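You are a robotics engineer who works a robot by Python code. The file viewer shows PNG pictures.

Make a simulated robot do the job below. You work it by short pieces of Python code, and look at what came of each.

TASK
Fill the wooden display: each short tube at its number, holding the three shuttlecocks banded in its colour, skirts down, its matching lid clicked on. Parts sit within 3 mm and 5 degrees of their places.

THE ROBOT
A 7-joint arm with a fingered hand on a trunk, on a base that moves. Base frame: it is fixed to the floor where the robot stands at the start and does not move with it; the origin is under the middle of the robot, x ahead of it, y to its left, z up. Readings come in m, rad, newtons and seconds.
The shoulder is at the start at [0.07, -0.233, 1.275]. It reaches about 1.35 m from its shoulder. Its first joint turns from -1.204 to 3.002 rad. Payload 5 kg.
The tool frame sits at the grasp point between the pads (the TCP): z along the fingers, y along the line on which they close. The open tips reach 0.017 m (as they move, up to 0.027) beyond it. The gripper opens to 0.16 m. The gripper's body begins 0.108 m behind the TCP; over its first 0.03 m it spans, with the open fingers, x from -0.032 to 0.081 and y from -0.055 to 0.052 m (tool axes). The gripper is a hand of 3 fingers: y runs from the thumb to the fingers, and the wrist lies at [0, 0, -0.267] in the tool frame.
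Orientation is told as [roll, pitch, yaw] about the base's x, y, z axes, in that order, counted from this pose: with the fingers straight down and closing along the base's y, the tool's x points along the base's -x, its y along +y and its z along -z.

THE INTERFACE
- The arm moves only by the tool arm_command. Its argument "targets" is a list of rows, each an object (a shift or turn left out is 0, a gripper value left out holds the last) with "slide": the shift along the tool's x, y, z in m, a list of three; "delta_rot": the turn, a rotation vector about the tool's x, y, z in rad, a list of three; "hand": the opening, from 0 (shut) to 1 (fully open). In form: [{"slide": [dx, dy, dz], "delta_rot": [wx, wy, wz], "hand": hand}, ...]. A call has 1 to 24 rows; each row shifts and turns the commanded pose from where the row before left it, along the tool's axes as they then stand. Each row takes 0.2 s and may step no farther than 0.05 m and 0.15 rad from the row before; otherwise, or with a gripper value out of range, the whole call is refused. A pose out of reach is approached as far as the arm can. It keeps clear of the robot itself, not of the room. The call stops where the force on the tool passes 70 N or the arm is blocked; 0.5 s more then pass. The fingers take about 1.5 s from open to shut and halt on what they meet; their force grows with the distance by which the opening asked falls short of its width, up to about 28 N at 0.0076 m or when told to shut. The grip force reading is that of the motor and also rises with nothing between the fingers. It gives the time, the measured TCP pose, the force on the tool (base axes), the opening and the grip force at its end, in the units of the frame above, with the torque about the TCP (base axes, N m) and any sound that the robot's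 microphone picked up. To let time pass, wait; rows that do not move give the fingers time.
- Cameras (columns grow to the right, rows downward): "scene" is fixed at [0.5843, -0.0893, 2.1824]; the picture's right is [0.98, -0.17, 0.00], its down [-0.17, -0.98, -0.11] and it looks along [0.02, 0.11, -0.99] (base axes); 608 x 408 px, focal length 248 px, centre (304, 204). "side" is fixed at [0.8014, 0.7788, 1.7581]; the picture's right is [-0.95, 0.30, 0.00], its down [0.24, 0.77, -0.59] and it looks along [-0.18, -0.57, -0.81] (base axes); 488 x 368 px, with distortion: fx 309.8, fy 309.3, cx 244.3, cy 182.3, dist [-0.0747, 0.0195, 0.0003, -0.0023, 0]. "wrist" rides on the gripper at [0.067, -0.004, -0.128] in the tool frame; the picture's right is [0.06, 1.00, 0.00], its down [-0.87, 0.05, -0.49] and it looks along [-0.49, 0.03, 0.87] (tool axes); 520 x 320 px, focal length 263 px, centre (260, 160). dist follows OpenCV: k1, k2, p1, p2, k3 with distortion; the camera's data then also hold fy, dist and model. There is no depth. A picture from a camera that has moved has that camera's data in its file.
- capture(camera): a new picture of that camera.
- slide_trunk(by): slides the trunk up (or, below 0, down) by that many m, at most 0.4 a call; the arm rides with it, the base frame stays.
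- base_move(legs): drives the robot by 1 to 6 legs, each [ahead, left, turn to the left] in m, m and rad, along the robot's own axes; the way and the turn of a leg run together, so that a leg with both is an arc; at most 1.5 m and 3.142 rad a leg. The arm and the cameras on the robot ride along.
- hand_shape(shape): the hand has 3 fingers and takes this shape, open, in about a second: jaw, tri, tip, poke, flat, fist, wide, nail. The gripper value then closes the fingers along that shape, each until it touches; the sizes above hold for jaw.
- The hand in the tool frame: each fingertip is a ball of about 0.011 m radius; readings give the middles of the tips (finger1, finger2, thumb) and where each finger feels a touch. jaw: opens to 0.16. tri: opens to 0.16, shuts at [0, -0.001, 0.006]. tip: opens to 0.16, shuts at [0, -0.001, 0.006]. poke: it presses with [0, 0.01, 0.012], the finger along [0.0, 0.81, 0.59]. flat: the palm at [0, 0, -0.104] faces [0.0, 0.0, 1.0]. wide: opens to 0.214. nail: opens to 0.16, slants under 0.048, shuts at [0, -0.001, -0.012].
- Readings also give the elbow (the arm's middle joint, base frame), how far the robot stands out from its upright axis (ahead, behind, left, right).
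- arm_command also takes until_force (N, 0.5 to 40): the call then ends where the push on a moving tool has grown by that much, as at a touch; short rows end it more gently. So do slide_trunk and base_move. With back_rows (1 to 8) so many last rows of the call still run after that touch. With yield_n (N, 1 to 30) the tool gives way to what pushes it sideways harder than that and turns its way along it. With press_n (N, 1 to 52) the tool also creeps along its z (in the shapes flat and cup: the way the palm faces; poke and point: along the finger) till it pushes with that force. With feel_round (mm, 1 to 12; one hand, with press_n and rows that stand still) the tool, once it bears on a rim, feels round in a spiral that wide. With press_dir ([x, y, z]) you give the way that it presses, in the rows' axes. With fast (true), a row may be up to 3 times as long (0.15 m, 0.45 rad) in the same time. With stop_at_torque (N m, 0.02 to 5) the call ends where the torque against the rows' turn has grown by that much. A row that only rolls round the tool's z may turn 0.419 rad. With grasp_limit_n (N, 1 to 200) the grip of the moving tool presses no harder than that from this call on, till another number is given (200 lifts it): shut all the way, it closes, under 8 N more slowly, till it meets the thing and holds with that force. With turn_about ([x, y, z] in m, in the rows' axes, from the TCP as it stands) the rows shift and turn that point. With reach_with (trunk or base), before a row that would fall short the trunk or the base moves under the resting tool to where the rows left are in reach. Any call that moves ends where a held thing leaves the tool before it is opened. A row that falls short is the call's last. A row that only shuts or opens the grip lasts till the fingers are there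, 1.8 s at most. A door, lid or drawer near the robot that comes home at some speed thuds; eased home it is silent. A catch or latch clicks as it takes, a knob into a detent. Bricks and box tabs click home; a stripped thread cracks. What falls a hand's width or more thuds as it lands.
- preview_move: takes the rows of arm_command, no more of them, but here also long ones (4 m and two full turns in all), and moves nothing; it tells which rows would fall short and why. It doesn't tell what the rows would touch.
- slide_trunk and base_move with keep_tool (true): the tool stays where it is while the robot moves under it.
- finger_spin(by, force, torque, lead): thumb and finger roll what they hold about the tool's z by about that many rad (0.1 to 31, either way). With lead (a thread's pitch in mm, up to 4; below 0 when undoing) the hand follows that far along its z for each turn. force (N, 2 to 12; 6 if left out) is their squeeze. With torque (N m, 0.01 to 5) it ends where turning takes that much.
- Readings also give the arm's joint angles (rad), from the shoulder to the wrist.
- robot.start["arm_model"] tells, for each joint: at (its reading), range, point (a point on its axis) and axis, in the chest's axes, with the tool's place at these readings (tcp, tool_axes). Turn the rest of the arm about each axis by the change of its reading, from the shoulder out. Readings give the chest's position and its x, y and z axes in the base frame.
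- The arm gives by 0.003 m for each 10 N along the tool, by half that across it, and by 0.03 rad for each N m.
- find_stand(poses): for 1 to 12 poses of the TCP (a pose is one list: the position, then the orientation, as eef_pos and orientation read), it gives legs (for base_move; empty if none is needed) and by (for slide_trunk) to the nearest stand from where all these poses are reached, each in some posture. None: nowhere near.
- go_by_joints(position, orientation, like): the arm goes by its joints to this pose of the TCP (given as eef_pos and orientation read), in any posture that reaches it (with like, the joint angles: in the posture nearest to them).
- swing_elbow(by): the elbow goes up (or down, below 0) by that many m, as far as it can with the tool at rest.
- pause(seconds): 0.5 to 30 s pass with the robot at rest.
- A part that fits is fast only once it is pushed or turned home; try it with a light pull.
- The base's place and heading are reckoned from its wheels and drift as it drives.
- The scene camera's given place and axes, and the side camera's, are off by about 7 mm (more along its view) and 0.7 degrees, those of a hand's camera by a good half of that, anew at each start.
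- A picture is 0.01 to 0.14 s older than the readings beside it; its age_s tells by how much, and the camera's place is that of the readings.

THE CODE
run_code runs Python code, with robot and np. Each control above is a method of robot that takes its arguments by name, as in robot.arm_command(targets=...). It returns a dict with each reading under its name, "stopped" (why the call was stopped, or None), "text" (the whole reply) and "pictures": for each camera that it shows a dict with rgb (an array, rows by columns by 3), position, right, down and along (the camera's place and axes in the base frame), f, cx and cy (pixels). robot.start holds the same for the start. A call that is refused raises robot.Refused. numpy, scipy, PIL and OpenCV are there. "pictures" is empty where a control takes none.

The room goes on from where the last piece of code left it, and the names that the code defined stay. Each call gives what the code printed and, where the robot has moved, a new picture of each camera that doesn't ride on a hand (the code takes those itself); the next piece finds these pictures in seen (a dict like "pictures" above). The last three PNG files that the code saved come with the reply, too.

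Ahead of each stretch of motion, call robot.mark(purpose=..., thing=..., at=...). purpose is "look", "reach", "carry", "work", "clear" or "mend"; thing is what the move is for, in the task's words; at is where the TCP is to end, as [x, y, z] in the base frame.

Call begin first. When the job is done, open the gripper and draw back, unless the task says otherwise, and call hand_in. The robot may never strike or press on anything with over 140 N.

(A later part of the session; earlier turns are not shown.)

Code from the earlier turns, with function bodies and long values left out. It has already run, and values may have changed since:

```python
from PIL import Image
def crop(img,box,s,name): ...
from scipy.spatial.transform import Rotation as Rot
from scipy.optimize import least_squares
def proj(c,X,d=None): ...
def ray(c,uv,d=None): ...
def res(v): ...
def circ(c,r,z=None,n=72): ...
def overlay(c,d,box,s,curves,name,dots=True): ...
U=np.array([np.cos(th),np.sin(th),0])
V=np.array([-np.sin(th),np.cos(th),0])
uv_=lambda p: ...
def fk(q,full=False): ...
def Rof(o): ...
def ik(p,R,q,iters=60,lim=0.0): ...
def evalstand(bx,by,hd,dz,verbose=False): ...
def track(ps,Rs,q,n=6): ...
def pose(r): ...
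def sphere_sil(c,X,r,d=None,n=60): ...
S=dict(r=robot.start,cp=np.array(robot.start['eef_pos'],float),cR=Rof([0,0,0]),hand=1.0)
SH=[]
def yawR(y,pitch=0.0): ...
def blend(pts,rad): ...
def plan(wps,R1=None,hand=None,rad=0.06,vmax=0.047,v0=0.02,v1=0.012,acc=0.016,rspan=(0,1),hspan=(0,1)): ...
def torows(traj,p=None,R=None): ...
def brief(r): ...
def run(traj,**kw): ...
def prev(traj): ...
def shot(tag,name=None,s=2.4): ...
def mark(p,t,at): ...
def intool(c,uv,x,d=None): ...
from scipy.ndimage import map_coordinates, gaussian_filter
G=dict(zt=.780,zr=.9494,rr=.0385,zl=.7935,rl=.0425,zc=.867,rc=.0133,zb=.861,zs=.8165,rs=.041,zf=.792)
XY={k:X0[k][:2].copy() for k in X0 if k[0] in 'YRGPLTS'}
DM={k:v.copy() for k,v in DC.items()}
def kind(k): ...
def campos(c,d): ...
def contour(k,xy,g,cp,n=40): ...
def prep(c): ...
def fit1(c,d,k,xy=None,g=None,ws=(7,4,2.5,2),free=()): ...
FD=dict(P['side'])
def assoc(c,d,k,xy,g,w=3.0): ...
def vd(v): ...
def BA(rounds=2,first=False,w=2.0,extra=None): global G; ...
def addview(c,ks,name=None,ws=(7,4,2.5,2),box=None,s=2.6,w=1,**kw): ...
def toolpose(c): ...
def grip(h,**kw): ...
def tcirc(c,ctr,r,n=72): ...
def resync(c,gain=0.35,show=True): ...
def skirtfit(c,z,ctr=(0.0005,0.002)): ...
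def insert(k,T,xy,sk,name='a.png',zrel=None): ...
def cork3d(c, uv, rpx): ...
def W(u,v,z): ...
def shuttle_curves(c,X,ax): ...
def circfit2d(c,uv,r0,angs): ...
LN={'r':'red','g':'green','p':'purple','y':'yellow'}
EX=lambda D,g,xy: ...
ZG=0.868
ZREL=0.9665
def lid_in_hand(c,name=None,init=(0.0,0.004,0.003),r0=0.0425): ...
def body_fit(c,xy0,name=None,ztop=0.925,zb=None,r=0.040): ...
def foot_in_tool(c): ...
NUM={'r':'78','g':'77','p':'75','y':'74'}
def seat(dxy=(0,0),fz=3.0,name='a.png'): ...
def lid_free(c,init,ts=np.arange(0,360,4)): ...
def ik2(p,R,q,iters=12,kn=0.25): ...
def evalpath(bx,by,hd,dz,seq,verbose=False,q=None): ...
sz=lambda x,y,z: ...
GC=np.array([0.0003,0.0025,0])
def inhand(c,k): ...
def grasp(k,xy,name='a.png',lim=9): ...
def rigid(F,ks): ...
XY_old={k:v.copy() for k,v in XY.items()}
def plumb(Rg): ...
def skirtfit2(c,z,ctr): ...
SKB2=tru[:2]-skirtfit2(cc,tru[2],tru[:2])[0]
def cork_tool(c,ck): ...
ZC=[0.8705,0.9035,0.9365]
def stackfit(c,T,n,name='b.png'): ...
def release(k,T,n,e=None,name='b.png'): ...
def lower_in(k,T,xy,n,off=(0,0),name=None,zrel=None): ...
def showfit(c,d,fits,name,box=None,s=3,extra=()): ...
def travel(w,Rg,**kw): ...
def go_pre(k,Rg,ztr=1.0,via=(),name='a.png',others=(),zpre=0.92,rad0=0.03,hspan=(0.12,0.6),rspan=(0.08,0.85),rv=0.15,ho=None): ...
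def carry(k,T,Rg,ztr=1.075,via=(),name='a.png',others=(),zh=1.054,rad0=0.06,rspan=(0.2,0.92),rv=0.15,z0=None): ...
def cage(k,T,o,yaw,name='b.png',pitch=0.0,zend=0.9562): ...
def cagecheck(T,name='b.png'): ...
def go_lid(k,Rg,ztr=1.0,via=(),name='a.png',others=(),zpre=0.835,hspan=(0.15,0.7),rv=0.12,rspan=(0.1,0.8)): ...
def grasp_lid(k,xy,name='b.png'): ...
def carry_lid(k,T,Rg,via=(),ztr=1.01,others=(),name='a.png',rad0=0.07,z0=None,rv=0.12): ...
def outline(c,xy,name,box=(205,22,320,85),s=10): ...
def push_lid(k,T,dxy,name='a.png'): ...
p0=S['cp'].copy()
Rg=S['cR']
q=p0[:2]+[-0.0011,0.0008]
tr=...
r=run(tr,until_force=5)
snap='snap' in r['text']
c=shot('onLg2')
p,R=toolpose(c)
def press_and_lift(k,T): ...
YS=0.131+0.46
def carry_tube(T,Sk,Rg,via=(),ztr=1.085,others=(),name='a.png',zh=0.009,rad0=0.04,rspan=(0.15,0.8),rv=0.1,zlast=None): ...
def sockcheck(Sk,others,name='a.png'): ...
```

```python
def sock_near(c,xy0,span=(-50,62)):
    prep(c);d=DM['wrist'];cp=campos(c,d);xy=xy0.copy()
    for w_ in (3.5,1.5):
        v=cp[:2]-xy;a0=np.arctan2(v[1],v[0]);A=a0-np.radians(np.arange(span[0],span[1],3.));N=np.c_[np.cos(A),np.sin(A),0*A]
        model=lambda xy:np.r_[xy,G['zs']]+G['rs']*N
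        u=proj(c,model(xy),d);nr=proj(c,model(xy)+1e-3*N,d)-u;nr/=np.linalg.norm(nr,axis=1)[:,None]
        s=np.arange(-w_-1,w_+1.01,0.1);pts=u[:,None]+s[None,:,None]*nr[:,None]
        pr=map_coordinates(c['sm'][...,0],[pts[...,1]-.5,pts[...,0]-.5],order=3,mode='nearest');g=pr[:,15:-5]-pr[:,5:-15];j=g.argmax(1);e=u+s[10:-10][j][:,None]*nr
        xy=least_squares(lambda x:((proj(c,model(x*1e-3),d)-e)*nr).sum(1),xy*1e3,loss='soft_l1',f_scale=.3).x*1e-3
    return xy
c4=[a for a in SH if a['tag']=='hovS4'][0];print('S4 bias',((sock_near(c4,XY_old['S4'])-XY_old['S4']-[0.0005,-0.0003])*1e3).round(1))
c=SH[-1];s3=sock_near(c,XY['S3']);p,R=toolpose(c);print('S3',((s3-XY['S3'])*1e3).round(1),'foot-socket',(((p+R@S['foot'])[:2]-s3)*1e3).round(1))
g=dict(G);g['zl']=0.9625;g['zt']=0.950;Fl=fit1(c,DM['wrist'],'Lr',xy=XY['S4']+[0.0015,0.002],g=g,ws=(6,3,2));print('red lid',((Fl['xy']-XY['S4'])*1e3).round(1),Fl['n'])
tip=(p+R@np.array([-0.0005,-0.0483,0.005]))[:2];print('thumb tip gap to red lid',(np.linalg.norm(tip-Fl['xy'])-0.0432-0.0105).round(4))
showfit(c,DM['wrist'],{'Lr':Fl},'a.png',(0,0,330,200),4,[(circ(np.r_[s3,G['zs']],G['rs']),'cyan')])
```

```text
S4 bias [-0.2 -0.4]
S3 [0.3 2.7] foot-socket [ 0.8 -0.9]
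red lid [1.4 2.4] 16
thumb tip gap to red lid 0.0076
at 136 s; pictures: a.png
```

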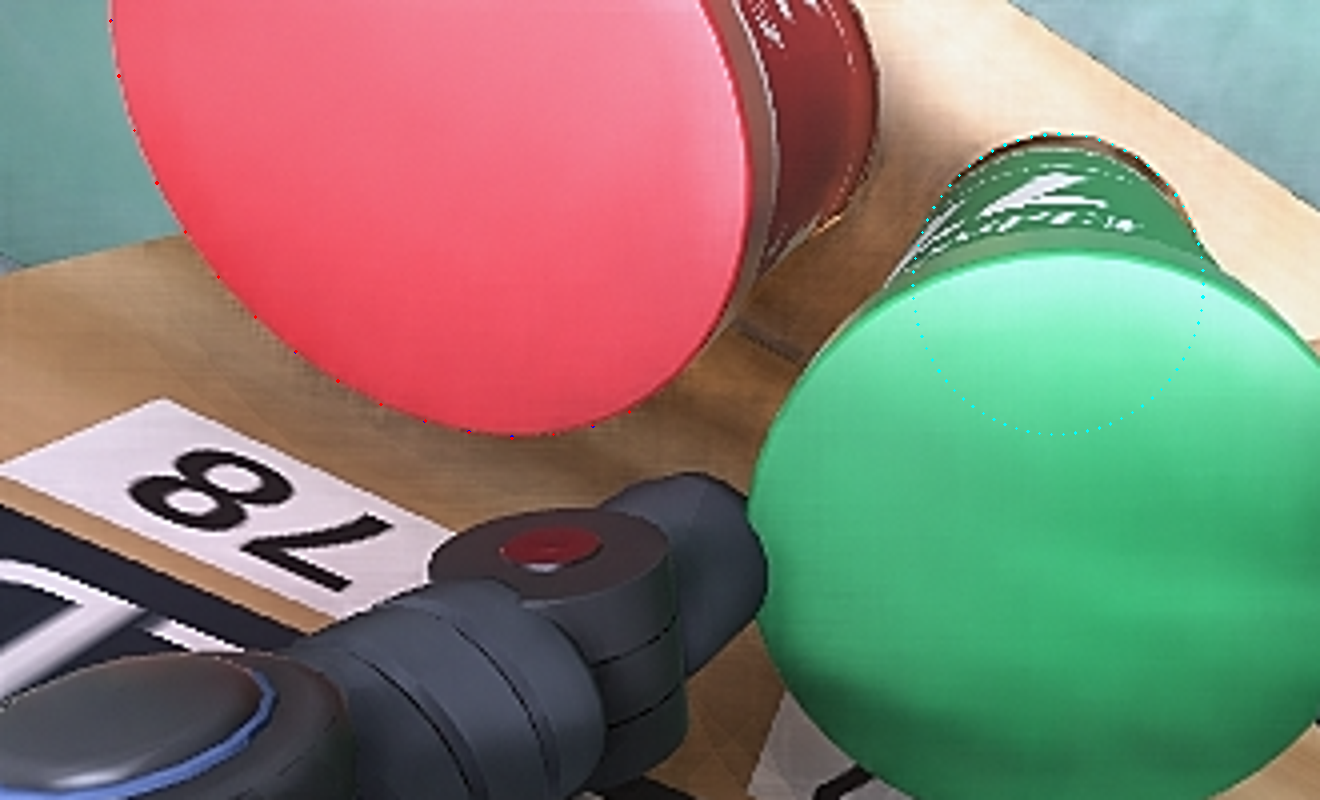

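```python
dS=np.array([0.0003,0.0027])
for k in ('S1','S2','S3','S4'): XY[k]=XY[k]+dS
def seat(dxy=(0,0),dyaw=0.0,fz=3.0,name='a.png'):
    resync(SH[-1],gain=1.0,show=False)
    p0=S['cp'].copy();R0=S['cR'];Rg=Rot.from_rotvec([0,0,dyaw]).as_matrix()@R0;p0=p0+(R0-Rg)@S['foot'];p0[:2]+=dxy;zend=G['zf']+S['foot'][2]-0.007
    zs=np.r_[p0[2]-0.003,np.arange(p0[2]-0.007,zend+0.011,-0.005),np.arange(zend+0.009,zend-0.0005,-0.003)]
    r=run([(np.r_[p0[:2],z],Rg,None) for z in zs],until_force=fz);print(r['ft_torque'])
    c=shot('seat',name);p,R=toolpose(c);S['cp']=p.copy();S['cR']=Rg
    h=(p+R@S['foot'])[2]-G['zf'];print('foot z over floor',h.round(4),'foot',(p+R@S['foot']).round(4));return h
h=seat((-0.0009,0.0010),dyaw=-0.022)
```

```text
t 138.1 pos [0.8866, 0.0493, 0.9692] ori [0.001, -0.001, 0.573] err [-0.2  1.2  8.8] [ 0.001 -0.     0.004] F [-0.5, -0.2, 0.6] w 0.0762 22.0 stop stopped in row 11: the force on the tool changed by as much as was asked; the commanded pose now lies on the row's line, as far along as the tool got
    touch: [[0.012, 0.044, 0.0065], [-0.0125, 0.0434, 0.0067], [0.0003, -0.0396, 0.0047]] | joints allow a turn about the tool's z of: [2.618, -3.491] | stopped in row 11: the force on the tool changed by as much as was asked; the commanded pose now lies on the row's line, as far along as the tool got
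[0.02, 0.01, 0.01]
foot z over floor -0.0004 foot [0.8837 0.0494 0.7906]
at 138 s; pictures: scene, side, a.png
```

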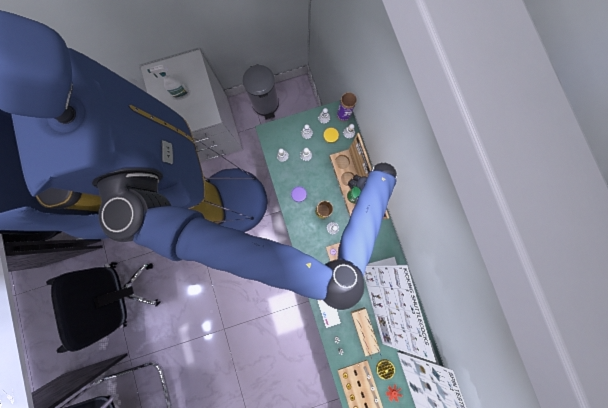

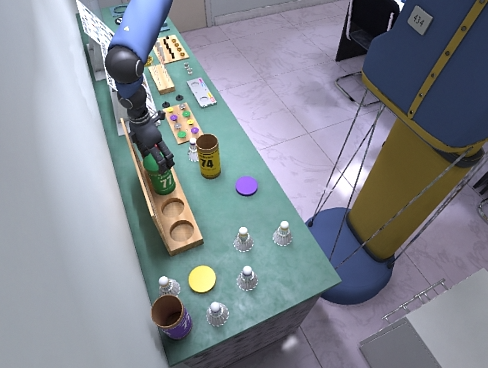

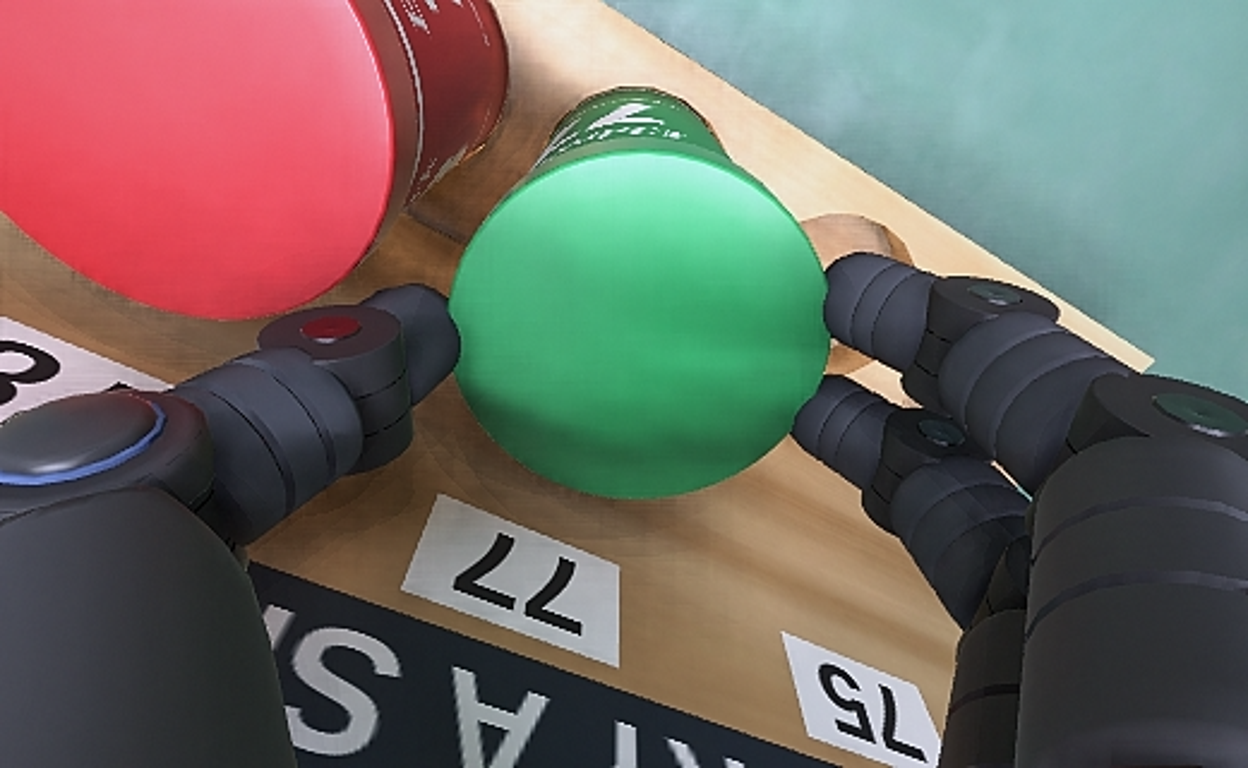

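```python
def let_go(T):
    mark('clear',LN[T[1]]+' tube '+NUM[T[1]],S['cp']+[0,0,0.03])
    r=grip(0.53);c=shot('rel'+T);print('lid',(lid_free(c,S['lid'])[1]).round(4));return r
r=let_go('Tg')
if 'touch' not in r['text']:
    XY['P3']=XY['P3']+[0,0.002]
    F=go_pre('P3',yawR(-0.65),ztr=1.012,rad0=0.022,others=['Ty'],rspan=(0.22,0.85),hspan=(0.2,0.65))
```

```text
t 139.2 pos [0.8864, 0.0493, 0.9693] ori [0.001, -0.001, 0.573] err [-0.5  1.3  2.3] [ 0.001 -0.     0.004] F [-0.2, -0.4, 0.2] w 0.0853 0.0 stop None
    mean force: [-0.1, 0.34, 0.43] | joints allow a turn about the tool's z of: [2.618, -3.491]
   tips [[0.015, 0.0536, 0.0058], [-0.0154, 0.0537, 0.006], [0.0005, -0.0541, 0.005]]
lid [0.8849 0.0498 0.961 ]
t 142.8 pos [0.7371, -0.1057, 0.9195] ori [0.002, -0.001, -0.649] err [ 1.2 -0.6 -0.5] [ 0.001 -0.002  0.001] F [0.7, 0.1, 0.4] w 0.0515 0.2 stop None
    joints allow a turn about the tool's z of: [1.396, -4.538]
cam-derived err [-0.4 -2.5 -0. ] [ 1.1 -3.9 -0.2]
{'P3': ((0.8, 0.5), 27), 'Ty': ((-1.0, 1.3), 4)} elbow [0.5034, -0.3865, 1.5041] [1.62, 1.04, -2.15, 1.861, -1.044, -0.129, 1.552]
at 143 s; pictures: scene, side, a.png
```

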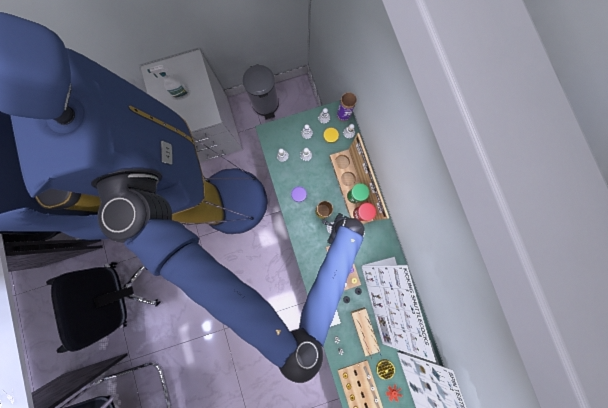

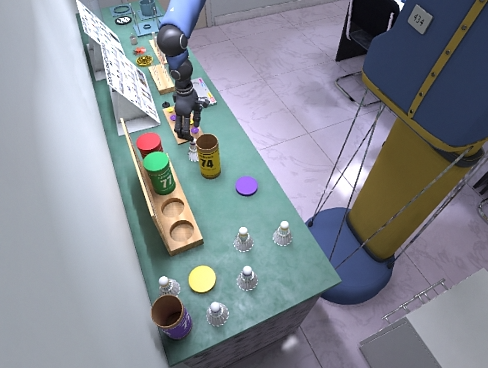

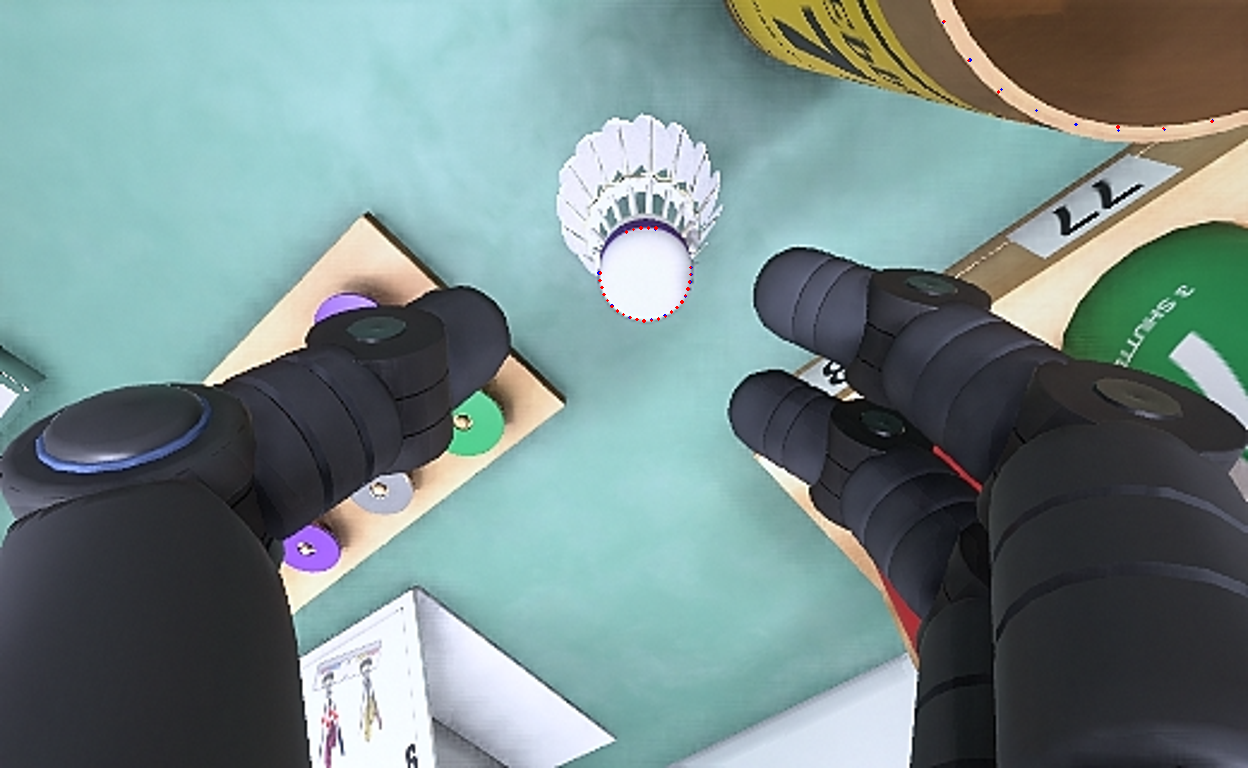

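```python
def intool_side(c,uv,pose_,axis,val):
    p,R=pose_;o,v=ray(c,uv,DM['side']);o=R.T@(o-p);v=R.T@v;return (o+v*(val-o[axis])/v[axis]).round(4)
ps=toolpose(SH[0])
for px in [(281,577),(248,600),(285,530),(310,555),(280,625)]:
    print(px,[intool_side(FD,(320+px[0]/6,20+px[1]/6),ps,1,y) for y in (-0.01,0,0.01)])
ps=toolpose(SH[1])
for px in [(190,560),(192,640),(205,600)]:
    print('inR1',px,[intool_side(FD,(200+px[0]/8,60+px[1]/8),ps,1,y) for y in (-0.01,0,0.01)])
print('Tp',uv_(np.r_[XY['Tp'],0]),'Y3',uv_(np.r_[XY['Y3'],0]))
# links near the wall at the purple tube
r=S['r'];Rc=np.array(r['chest axes']).T;cp=np.array(r['chest position'])
for pitch in (0,-0.05,-0.1):
    q=np.array([1.7,-0.15,-2.17,0.9,-1.12,0.45,1.1])
    for z in (0.966,1.07):
        q,e,m=ik2(Rc.T@(np.r_[XY['Tp'],z]-cp),Rc.T@yawR(0.131,pitch),q,40);pts=fk(q,True)[2]@Rc.T+cp
        print(pitch,z,round(e,4),round(m,2),'j5',uv_(pts[4]),'j6',uv_(pts[5]),'elbow',uv_(pts[3]))
c=[a for a in SH if a['tag']=='preG1'][0];crop(c['rgb'],(110,260,340,320),5,'a.png')
c=[a for a in SH if a['tag']=='preR2'][0];crop(c['rgb'],(240,60,520,260),4,'b.png')
```

```text
(281, 577) [array([-0.0364, -0.01  , -0.1306]), array([-0.0463,  0.    , -0.1416]), array([-0.0562,  0.01  , -0.1525])]
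(248, 600) [array([-0.0462, -0.01  , -0.1232]), array([-0.0558,  0.    , -0.1344]), array([-0.0655,  0.01  , -0.1456])]
(285, 530) [array([-0.0423, -0.01  , -0.1514]), array([-0.052 ,  0.    , -0.1618]), array([-0.0618,  0.01  , -0.1722])]
(310, 555) [array([-0.0281, -0.01  , -0.1378]), array([-0.0383,  0.    , -0.1486]), array([-0.0485,  0.01  , -0.1593])]
(280, 625) [array([-0.0286, -0.01  , -0.1077]), array([-0.0388,  0.    , -0.1193]), array([-0.0489,  0.01  , -0.1309])]
inR1 (190, 560) [array([-0.0497, -0.01  , -0.1474]), array([-0.0473,  0.    , -0.1571]), array([-0.0449,  0.01  , -0.1669])]
inR1 (192, 640) [array([-0.0509, -0.01  , -0.1109]), array([-0.0485,  0.    , -0.1214]), array([-0.0461,  0.01  , -0.1318])]
inR1 (205, 600) [array([-0.0456, -0.01  , -0.1301]), array([-0.0433,  0.    , -0.1402]), array([-0.041 ,  0.01  , -0.1503])]
Tp [0.9872 0.4084 0.    ] Y3 [0.9806 0.2968 0.    ]
0 0.966 0.0 0.23 j5 [0.9593 0.4237 1.3214] j6 [0.9872 0.4084 1.2327] elbow [0.6905 0.1321 1.4765]
0 1.07 0.0 0.26 j5 [0.9496 0.4252 1.4215] j6 [0.9872 0.4084 1.3367] elbow [0.691  0.1185 1.5645]
-0.05 0.966 0.0 0.26 j5 [0.9483 0.4191 1.3224] j6 [0.9738 0.4084 1.2323] elbow [0.694  0.1154 1.4788]
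-0.05 1.07 0.0 0.28 j5 [0.9383 0.4212 1.4227] j6 [0.9738 0.4084 1.3363] elbow [0.6933 0.1042 1.5672]
-0.1 0.966 0.0 0.29 j5 [0.9372 0.4151 1.3224] j6 [0.9605 0.4084 1.2313] elbow [0.6966 0.1009 1.4798]
-0.1 1.07 0.0 0.31 j5 [0.9269 0.4177 1.4229] j6 [0.9605 0.4084 1.3353] elbow [0.6951 0.0916 1.5688]
at 143 s; pictures: a.png, b.png
```

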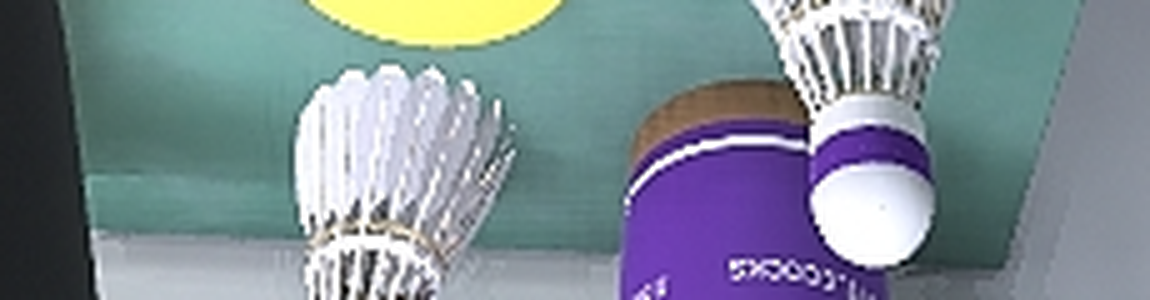

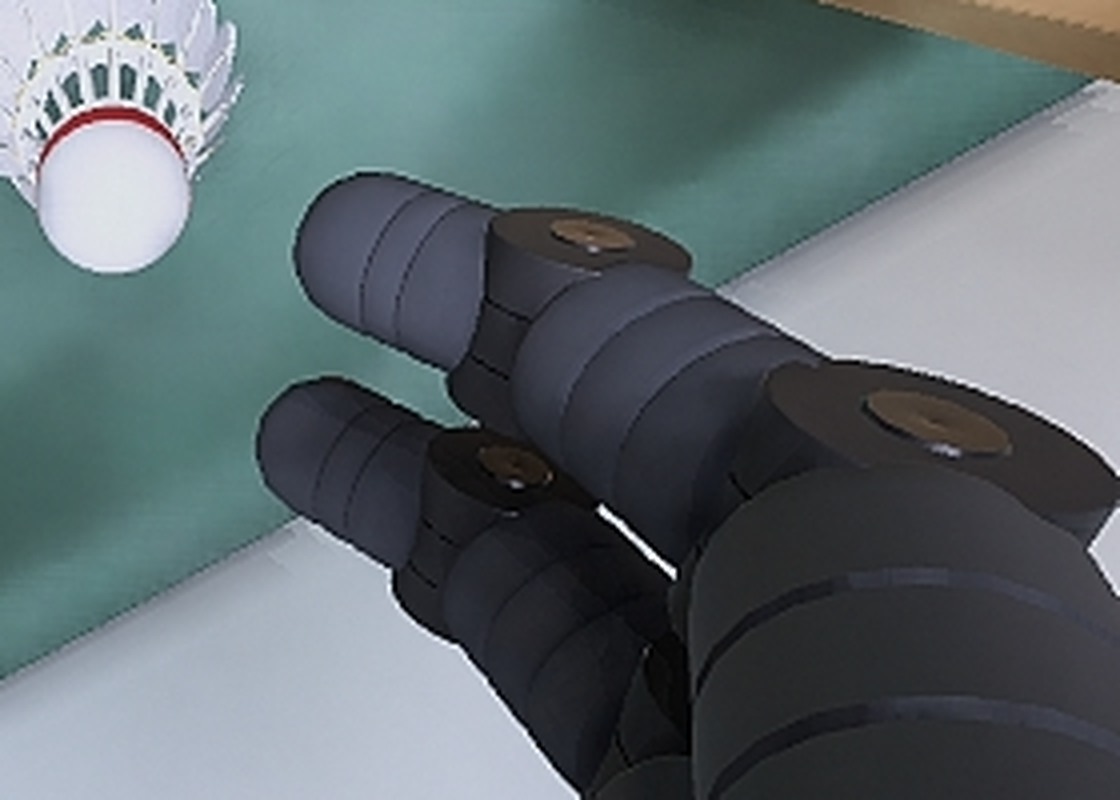

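```python
def grasp(k,xy,name='b.png',lim=9,Rg=None,zg=None):
    XY[k]=xy.copy();Rg=S['cR'] if Rg is None else Rg;zg=zg or ZG;tgt=np.r_[xy,G['zc']]-Rg@np.r_[GC[:2],zg-G['zc']];tgt[2]=zg
    tr=plan([np.r_[tgt[:2],0.897],tgt],Rg,rad=0.01,v0=0.016,v1=0.003,acc=0.011,rspan=(0,0.6))
    tr.append((tr[-1][0],Rg,0.0))
    r=run(tr,grasp_limit_n=lim);c=shot('grip'+k);resync(c);p,R=toolpose(c)
    Fk=fit1(c,DM['wrist'],k,xy=(p+R@np.r_[GC[:2],0.003])[:2],ws=(5,3,2));S['cork']=R.T@(np.r_[Fk['xy'],G['zc']]-p)
    s0=R.T@(np.r_[Fk['xy'],G['zt']]-p);S['skirt']=np.r_[skirtfit2(c,s0[2],s0[:2])[0]+SKB2,s0[2]];S['sk0']=s0
    print('before',(R.T@(np.r_[xy,G['zc']]-p)*1e3).round(1),'cork',(S['cork']*1e3).round(1),Fk['n'],'skirt',(S['skirt']*1e3).round(1),'plumb skirt',(s0*1e3).round(1))
    ax=S['skirt']-S['cork'];overlay(c,DM['wrist'],(160,30,380,200),4,shuttle_curves(c,p+R@S['cork'],-R@ax)[:1]+[(sphere_sil(c,p+R@S['cork'],G['rc'],DM['wrist']),'blue')],name)
    return r['stopped'] is None and 0.016<r['grip_width']<0.023
PT=-0.07
ok=grasp('P3',F['P3']['xy'],Rg=yawR(-0.65,PT),zg=0.867)
```

```text
t 145.5 pos [0.7373, -0.1027, 0.8671] ori [0.004, -0.072, -0.65] err [0.7 1.8 0.1] [ 0.002 -0.004  0.   ] F [0.1, -0.4, 0.3] w 0.0191 6.2 stop None
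    touch: [[0.0097, 0.0113, 0.0071], [-0.0095, 0.0124, 0.0052], [0.0002, -0.0117, 0.0052]] | joints allow a turn about the tool's z of: [1.396, -4.538]
cam-derived err [ 1.3 -0.4  0.7] [ 2.4 -4.4  4.1]
before [1.6 2.  2.8] cork [0.3 1.7 2.8] 18 skirt [ 6.9 -0.3 86.8] plumb skirt [ 6.3  1.3 86.8]
at 145 s; pictures: scene, side, b.png
```

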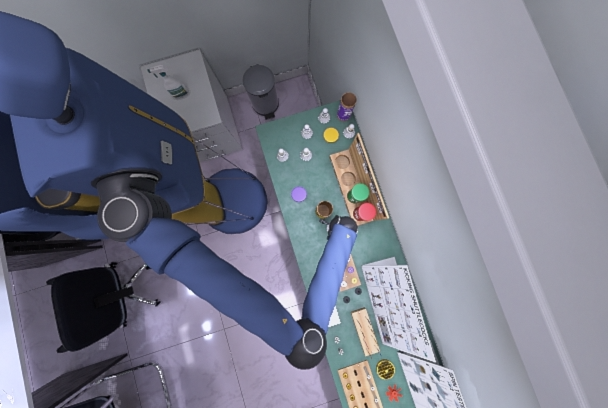

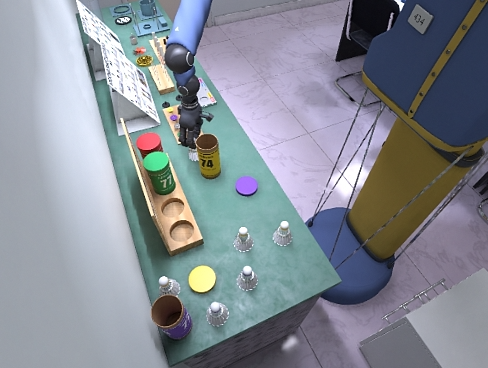

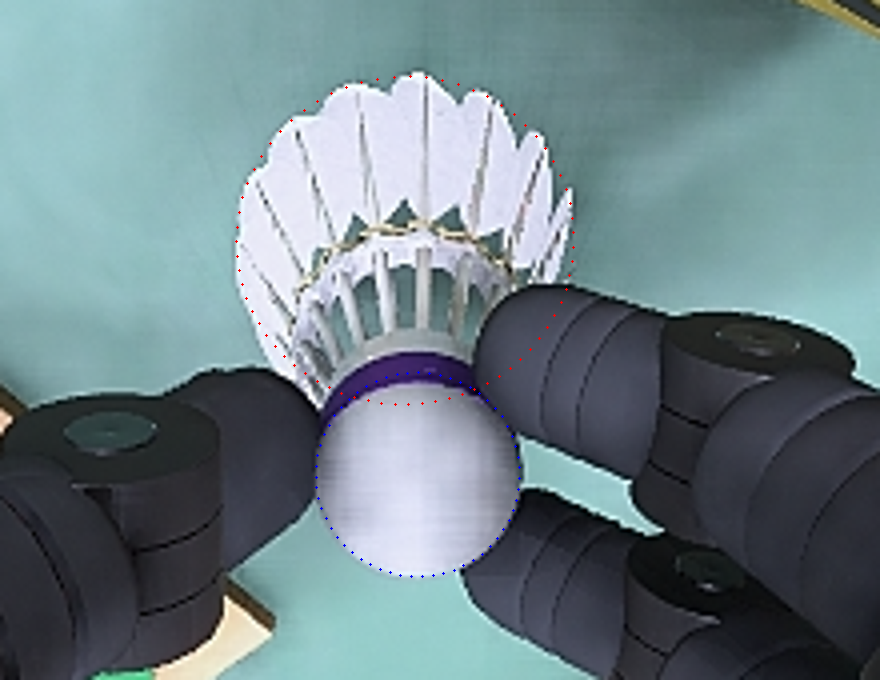

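```python
XY['Tp']=XY['Tp']+[0,0.002]
F=carry('P3','Tp',yawR(0.131),via=[W(0.815,0.2,1.075)],others=['Y3'],rad0=0.05,rspan=(0.2,0.72))
```

```text
t 151.1 pos [0.9242, 0.5332, 1.0547] ori [0.023, -0.083, 0.131] err [-1.6 -0.6  0.7] [-0.    -0.004  0.001] F [0.3, 0.1, 0.3] w 0.0165 6.5 stop None
    touch: [[0.0098, 0.0121, 0.0072], [-0.0103, 0.0131, 0.0065], [0.0, -0.0124, 0.0046]] | joints allow a turn about the tool's z of: [1.92, -4.538]
cam-derived err [-1.8 -1.  -0.1] [ 2.2 -6.2  3.2]
{'Tp': ((-0.2, 1.2), 21), 'Y3': ((1.0, 3.4), 28)}
skirt-rim [-1. -2.] elbow [0.6842, 0.1655, 1.5434] [1.66, -0.045, -1.993, 1.086, -1.171, 0.201, 1.164]
at 151 s; pictures: scene, side, a.png
```

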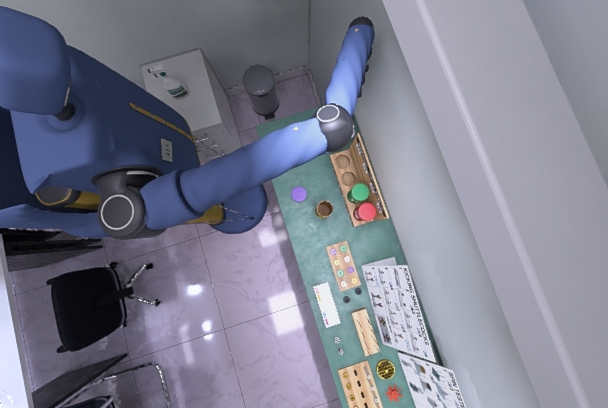

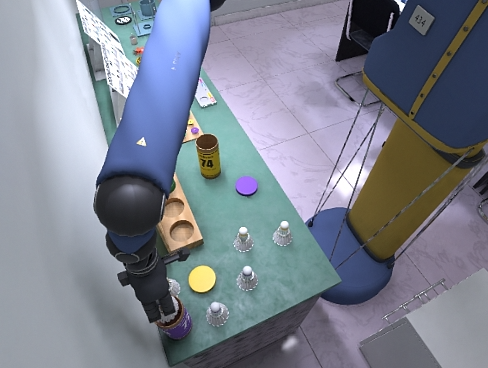

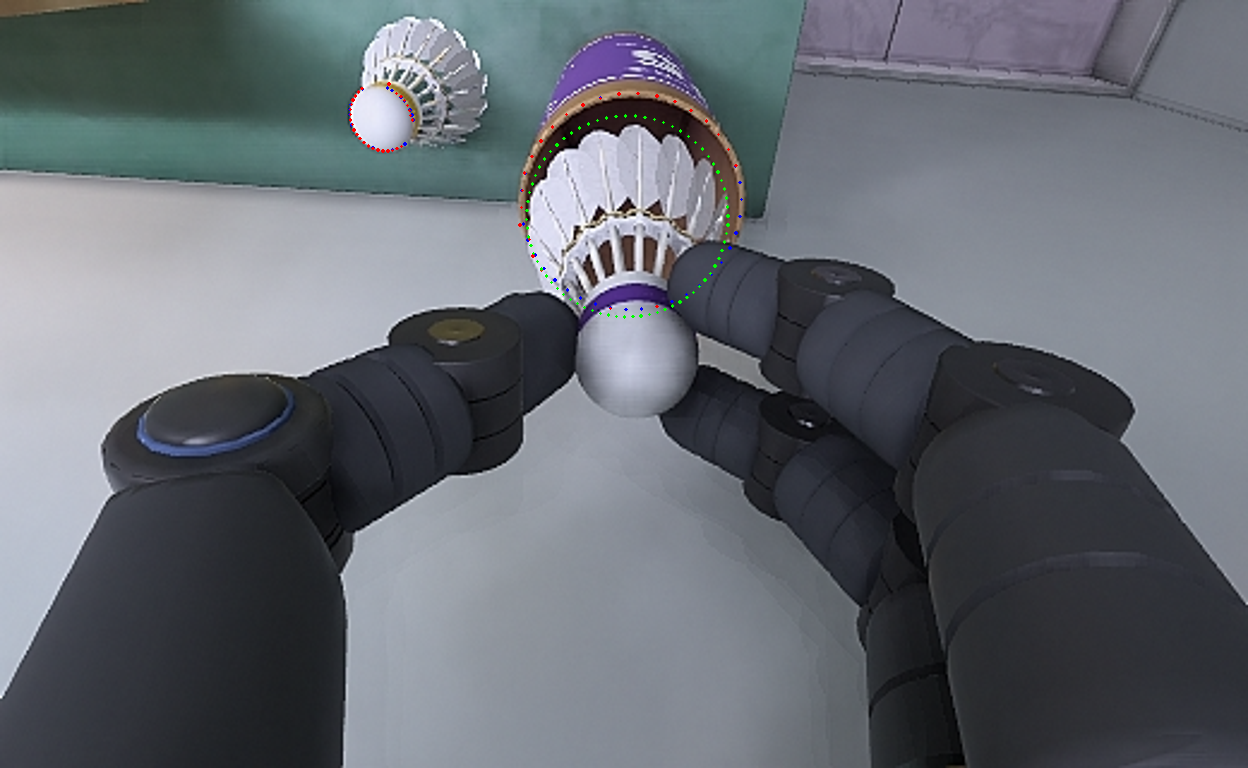

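```python
def lower_in(k,T,xy,n,off=(0,0),name=None,zrel=None,maxpitch=None):
    c=SH[-1];p,R=toolpose(c)
    s_,n_=skirtfit2(c,S['skirt'][2],S['skirt'][:2]);s_=s_+SKB2
    if n==0 or s_[0]<S['skirt'][0]: S['skirt'][:2]=s_
    elif abs(s_[1]-S['skirt'][1])<0.003: S['skirt'][1]=s_[1]
    ck=cork_tool(c,S['cork'])
    if np.linalg.norm(ck-S['cork'])<0.002: S['cork']=ck
    a=R@(S['skirt']-S['cork']);a/=np.linalg.norm(a);ax=np.cross(a,[0,0,-1.]);print('skirt',(S['skirt']*1e3).round(1),(s_*1e3).round(1),'cork',(S['cork']*1e3).round(1),'tilt mrad',(ax*1e3).round(0))
    resync(c,gain=0.4,show=False);dR=Rot.from_rotvec(ax*0.8).as_matrix()
    if maxpitch is not None:
        lean=-(dR@R)[:,2]@U
        if lean>maxpitch: dR=Rot.from_rotvec(V*(maxpitch-lean)).as_matrix()@dR
    Rg=dR@S['cR'];Ra=dR@R
    aim=xy+np.array(off)
    t1=np.r_[xy-(Ra@S['skirt'])[:2],1.043];t2=np.r_[aim-(Ra@(0.5*S['skirt']+0.5*S['cork']))[:2],zrel or ZREL]
    r=run(plan([t1,t2],Rg,rad=0.004,v0=0.009,v1=0.003,acc=0.011,rspan=(0,0.12)))
    if r['stopped'] or np.abs(r['force']).max()>2.8: print('CHECK FORCE');return None
    c=shot('in'+T);resync(c);p,R=toolpose(c);Fr=fit1(c,DM['wrist'],T,xy=xy,ws=(4,2.5,2))
    rim=Fr['xy'] if Fr else xy
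    e=(p+R@S['cork'])[:2]-rim-np.array(off);e2=(p+R@S['skirt'])[:2]-rim-np.array(off)
    print('rim shift',((rim-xy)*1e3).round(1),'cork err',(e*1e3).round(1),'skirt err',(e2*1e3).round(1),'z',p[2].round(4))
    if name: crop((255*(c['rgb']/255.)**0.75).astype(np.uint8),(180,15,360,195),4,name)
    return (e+e2)/2
def stackfit(c,T,n,name='b.png'):
    g=dict(G);g['zc']=ZC[n];g['zb']=ZC[n]-0.0003;best=None
    for dx in (-.006,0,.006):
        for dy in (-.006,0,.006):
            Fk=fit1(c,DM['wrist'],'R1',xy=XY[T]+[dx,dy],g=g,ws=(4,2.5,2))
            if Fk and (best is None or Fk['n']>best['n']): best=Fk
    cg=dict(c);cg['rgb']=(255*(c['rgb']/255.)**0.7).astype(np.uint8)
    overlay(cg,DM['wrist'],(195,35,335,185),6.2,shuttle_curves(c,np.r_[XY[T],ZC[n]],[0,0,1])[:1]+[(sphere_sil(c,np.r_[XY[T],ZC[n]],G['rc'],DM['wrist']),'red'),(sphere_sil(c,np.r_[best['xy'],ZC[n]],G['rc'],DM['wrist']),'cyan')],name)
    o=best['xy']-XY[T];print('cork off axis',(o*1e3).round(1),best['n']);return o
ZC=[0.869,0.902,0.935]
XY['Tp']=F['Tp']['xy'].copy();XY['Y3']=F['Y3']['xy'].copy()
e=lower_in('P3','Tp',XY['Tp'],0,name='a.png',maxpitch=-0.035)
if e is not None and np.linalg.norm(e)<0.004: o=release('P3','Tp',0,e*0.7)
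```

```text
skirt [ 4.9  0.  86.8] [4.9 0. ] cork [0.5 1.8 2.8] tilt mrad [-8. 31.  0.]
t 152.8 pos [0.9258, 0.5356, 0.9687] ori [0.02, -0.056, 0.131] err [0.3 0.6 2.2] [ 0.    -0.003  0.001] F [0.4, 0.5, 0.3] w 0.0165 7.1 stop None
    touch: [[0.0097, 0.0118, 0.0074], [-0.0101, 0.0131, 0.0058], [0.0002, -0.0123, 0.005]] | joints allow a turn about the tool's z of: [2.094, -4.363]
cam-derived err [0.5 1.1 1.2] [-0.1 -4.2 -1. ]
rim shift [0.5 1.2] cork err [-0.2 -0.2] skirt err [ 0.1 -0.3] z 0.9677
t 154.1 pos [0.9256, 0.5356, 0.9684] ori [0.021, -0.054, 0.131] err [-0.1  0.3  1.5] [ 0.001 -0.001  0.001] F [-0.5, -0.1, -0.3] w 0.0276 0.0 stop None
    mean force: [0.23, -0.03, -0.33] | joints allow a turn about the tool's z of: [2.094, -4.363]
   tips [[0.0148, 0.0236, 0.0061], [-0.0158, 0.0233, 0.0054], [-0.0003, -0.0263, 0.0054]]
cam-derived err [0.1 0.7 0.6] [ 0.2 -3.9 -1.1]
rim shift [0.5 1.2]
released at [-0.5 -0.2]
cork off axis [-1.7 -0.8] 6
at 154 s; pictures: scene, side, a.png, b.png
```

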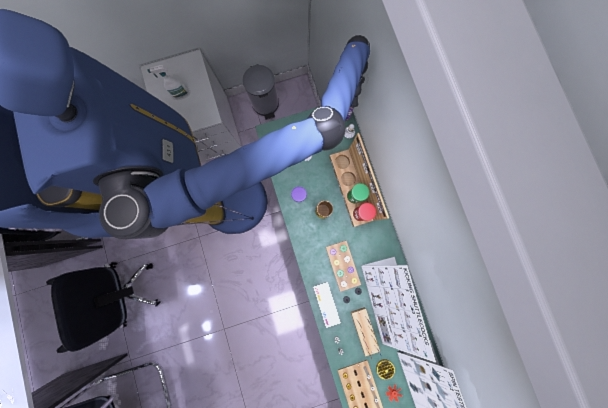

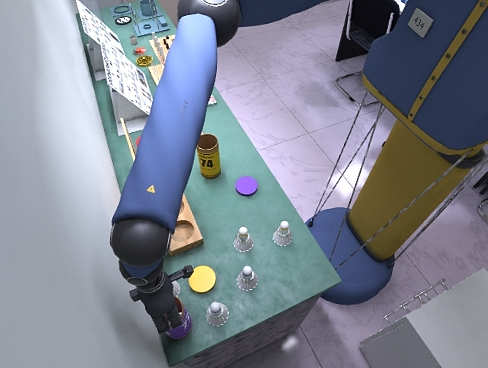

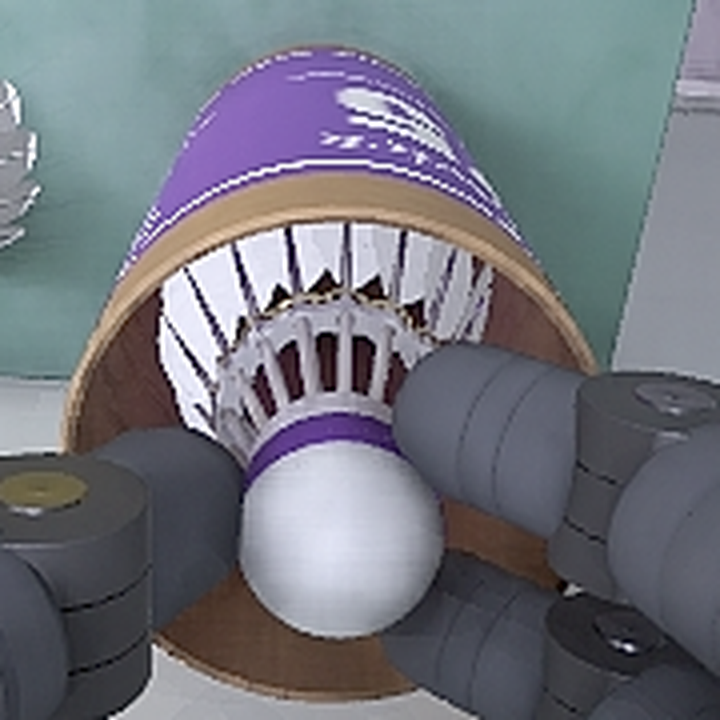

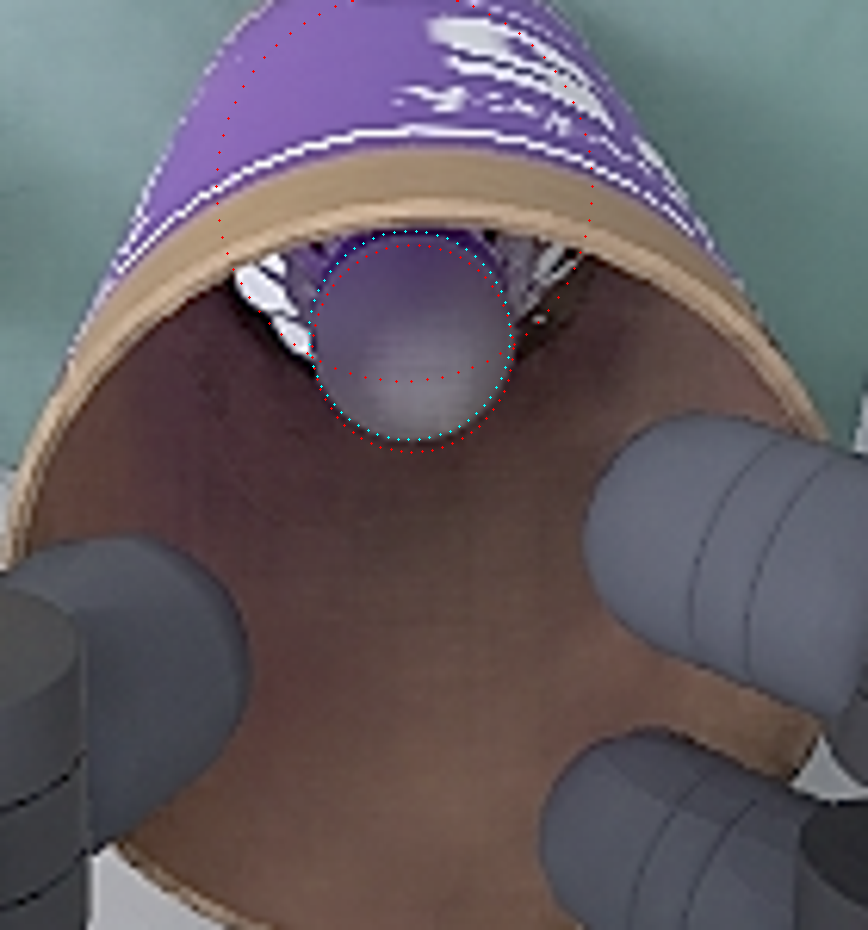

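```python
S['low']=o.copy();XY['P2']=XY['P2']+[0,0.0025]
F=go_pre('P2',yawR(0.131,PT),others=['Y3'])
if F and F['P2'] and F['P2']['n']>=12 and np.linalg.norm(F['P2']['xy']-XY['P2'])<0.006:
    ok=grasp('P2',F['P2']['xy'],zg=0.867)
    if ok: F=carry('P2','Tp',yawR(0.131),others=['Y3'],rad0=0.05,rspan=(0.2,0.72),name='c.png')
```

```text
t 155.8 pos [0.8097, 0.5362, 0.9193] ori [0.002, -0.07, 0.13] err [ 1.  -0.7 -0.7] [ 0.002  0.    -0.001] F [0.0, -0.2, -0.7] w 0.0527 0.1 stop None
    joints allow a turn about the tool's z of: [1.92, -4.712]
cam-derived err [ 0.  -2.1 -0.1] [ 3.7 -1.1  0.3]
{'P2': ((-0.0, 0.3), 31)} elbow [0.6874, 0.1577, 1.466] [1.531, -0.033, -2.03, 1.288, -1.1, 0.01, 1.34]
t 158.7 pos [0.8097, 0.538, 0.8677] ori [0.004, -0.071, 0.13] err [0.9 0.8 0.7] [ 0.004 -0.    -0.001] F [0.6, -0.2, 0.3] w 0.0195 6.7 stop None
    touch: [[0.0091, 0.0118, 0.0077], [-0.0092, 0.0126, 0.0054], [0.0003, -0.0125, 0.0042]] | joints allow a turn about the tool's z of: [1.92, -4.538]
cam-derived err [-0.1 -0.2 -1.3] [ 5.1 -3.3  0.1]
before [0.1 2.6 0.9] cork [0.8 2.1 0.9] 13 skirt [ 7.9  0.6 84.8] plumb skirt [ 7.   1.7 84.8]
t 161.3 pos [0.9254, 0.5369, 1.0537] ori [0.018, -0.087, 0.133] err [-1.3  0.9 -0.3] [ 0.001 -0.002  0.003] F [0.9, 0.6, -0.7] w 0.0178 8.8 stop None
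    touch: [[0.0092, 0.0124, 0.0066], [-0.009, 0.0134, 0.0059], [-0.0001, -0.0112, 0.0053]] | joints allow a turn about the tool's z of: [1.92, -4.538]
cam-derived err [-1.8  0.2 -1. ] [ 1.  -2.6  2. ]
{'Tp': ((-0.7, -1.1), 24), 'Y3': ((-0.6, 0.4), 29)}
skirt-rim [-1.   1.3] elbow [0.6818, 0.1694, 1.5409] [1.663, -0.056, -1.997, 1.079, -1.175, 0.204, 1.162]
at 161 s; pictures: scene, side, a.png, b.png, c.png
```

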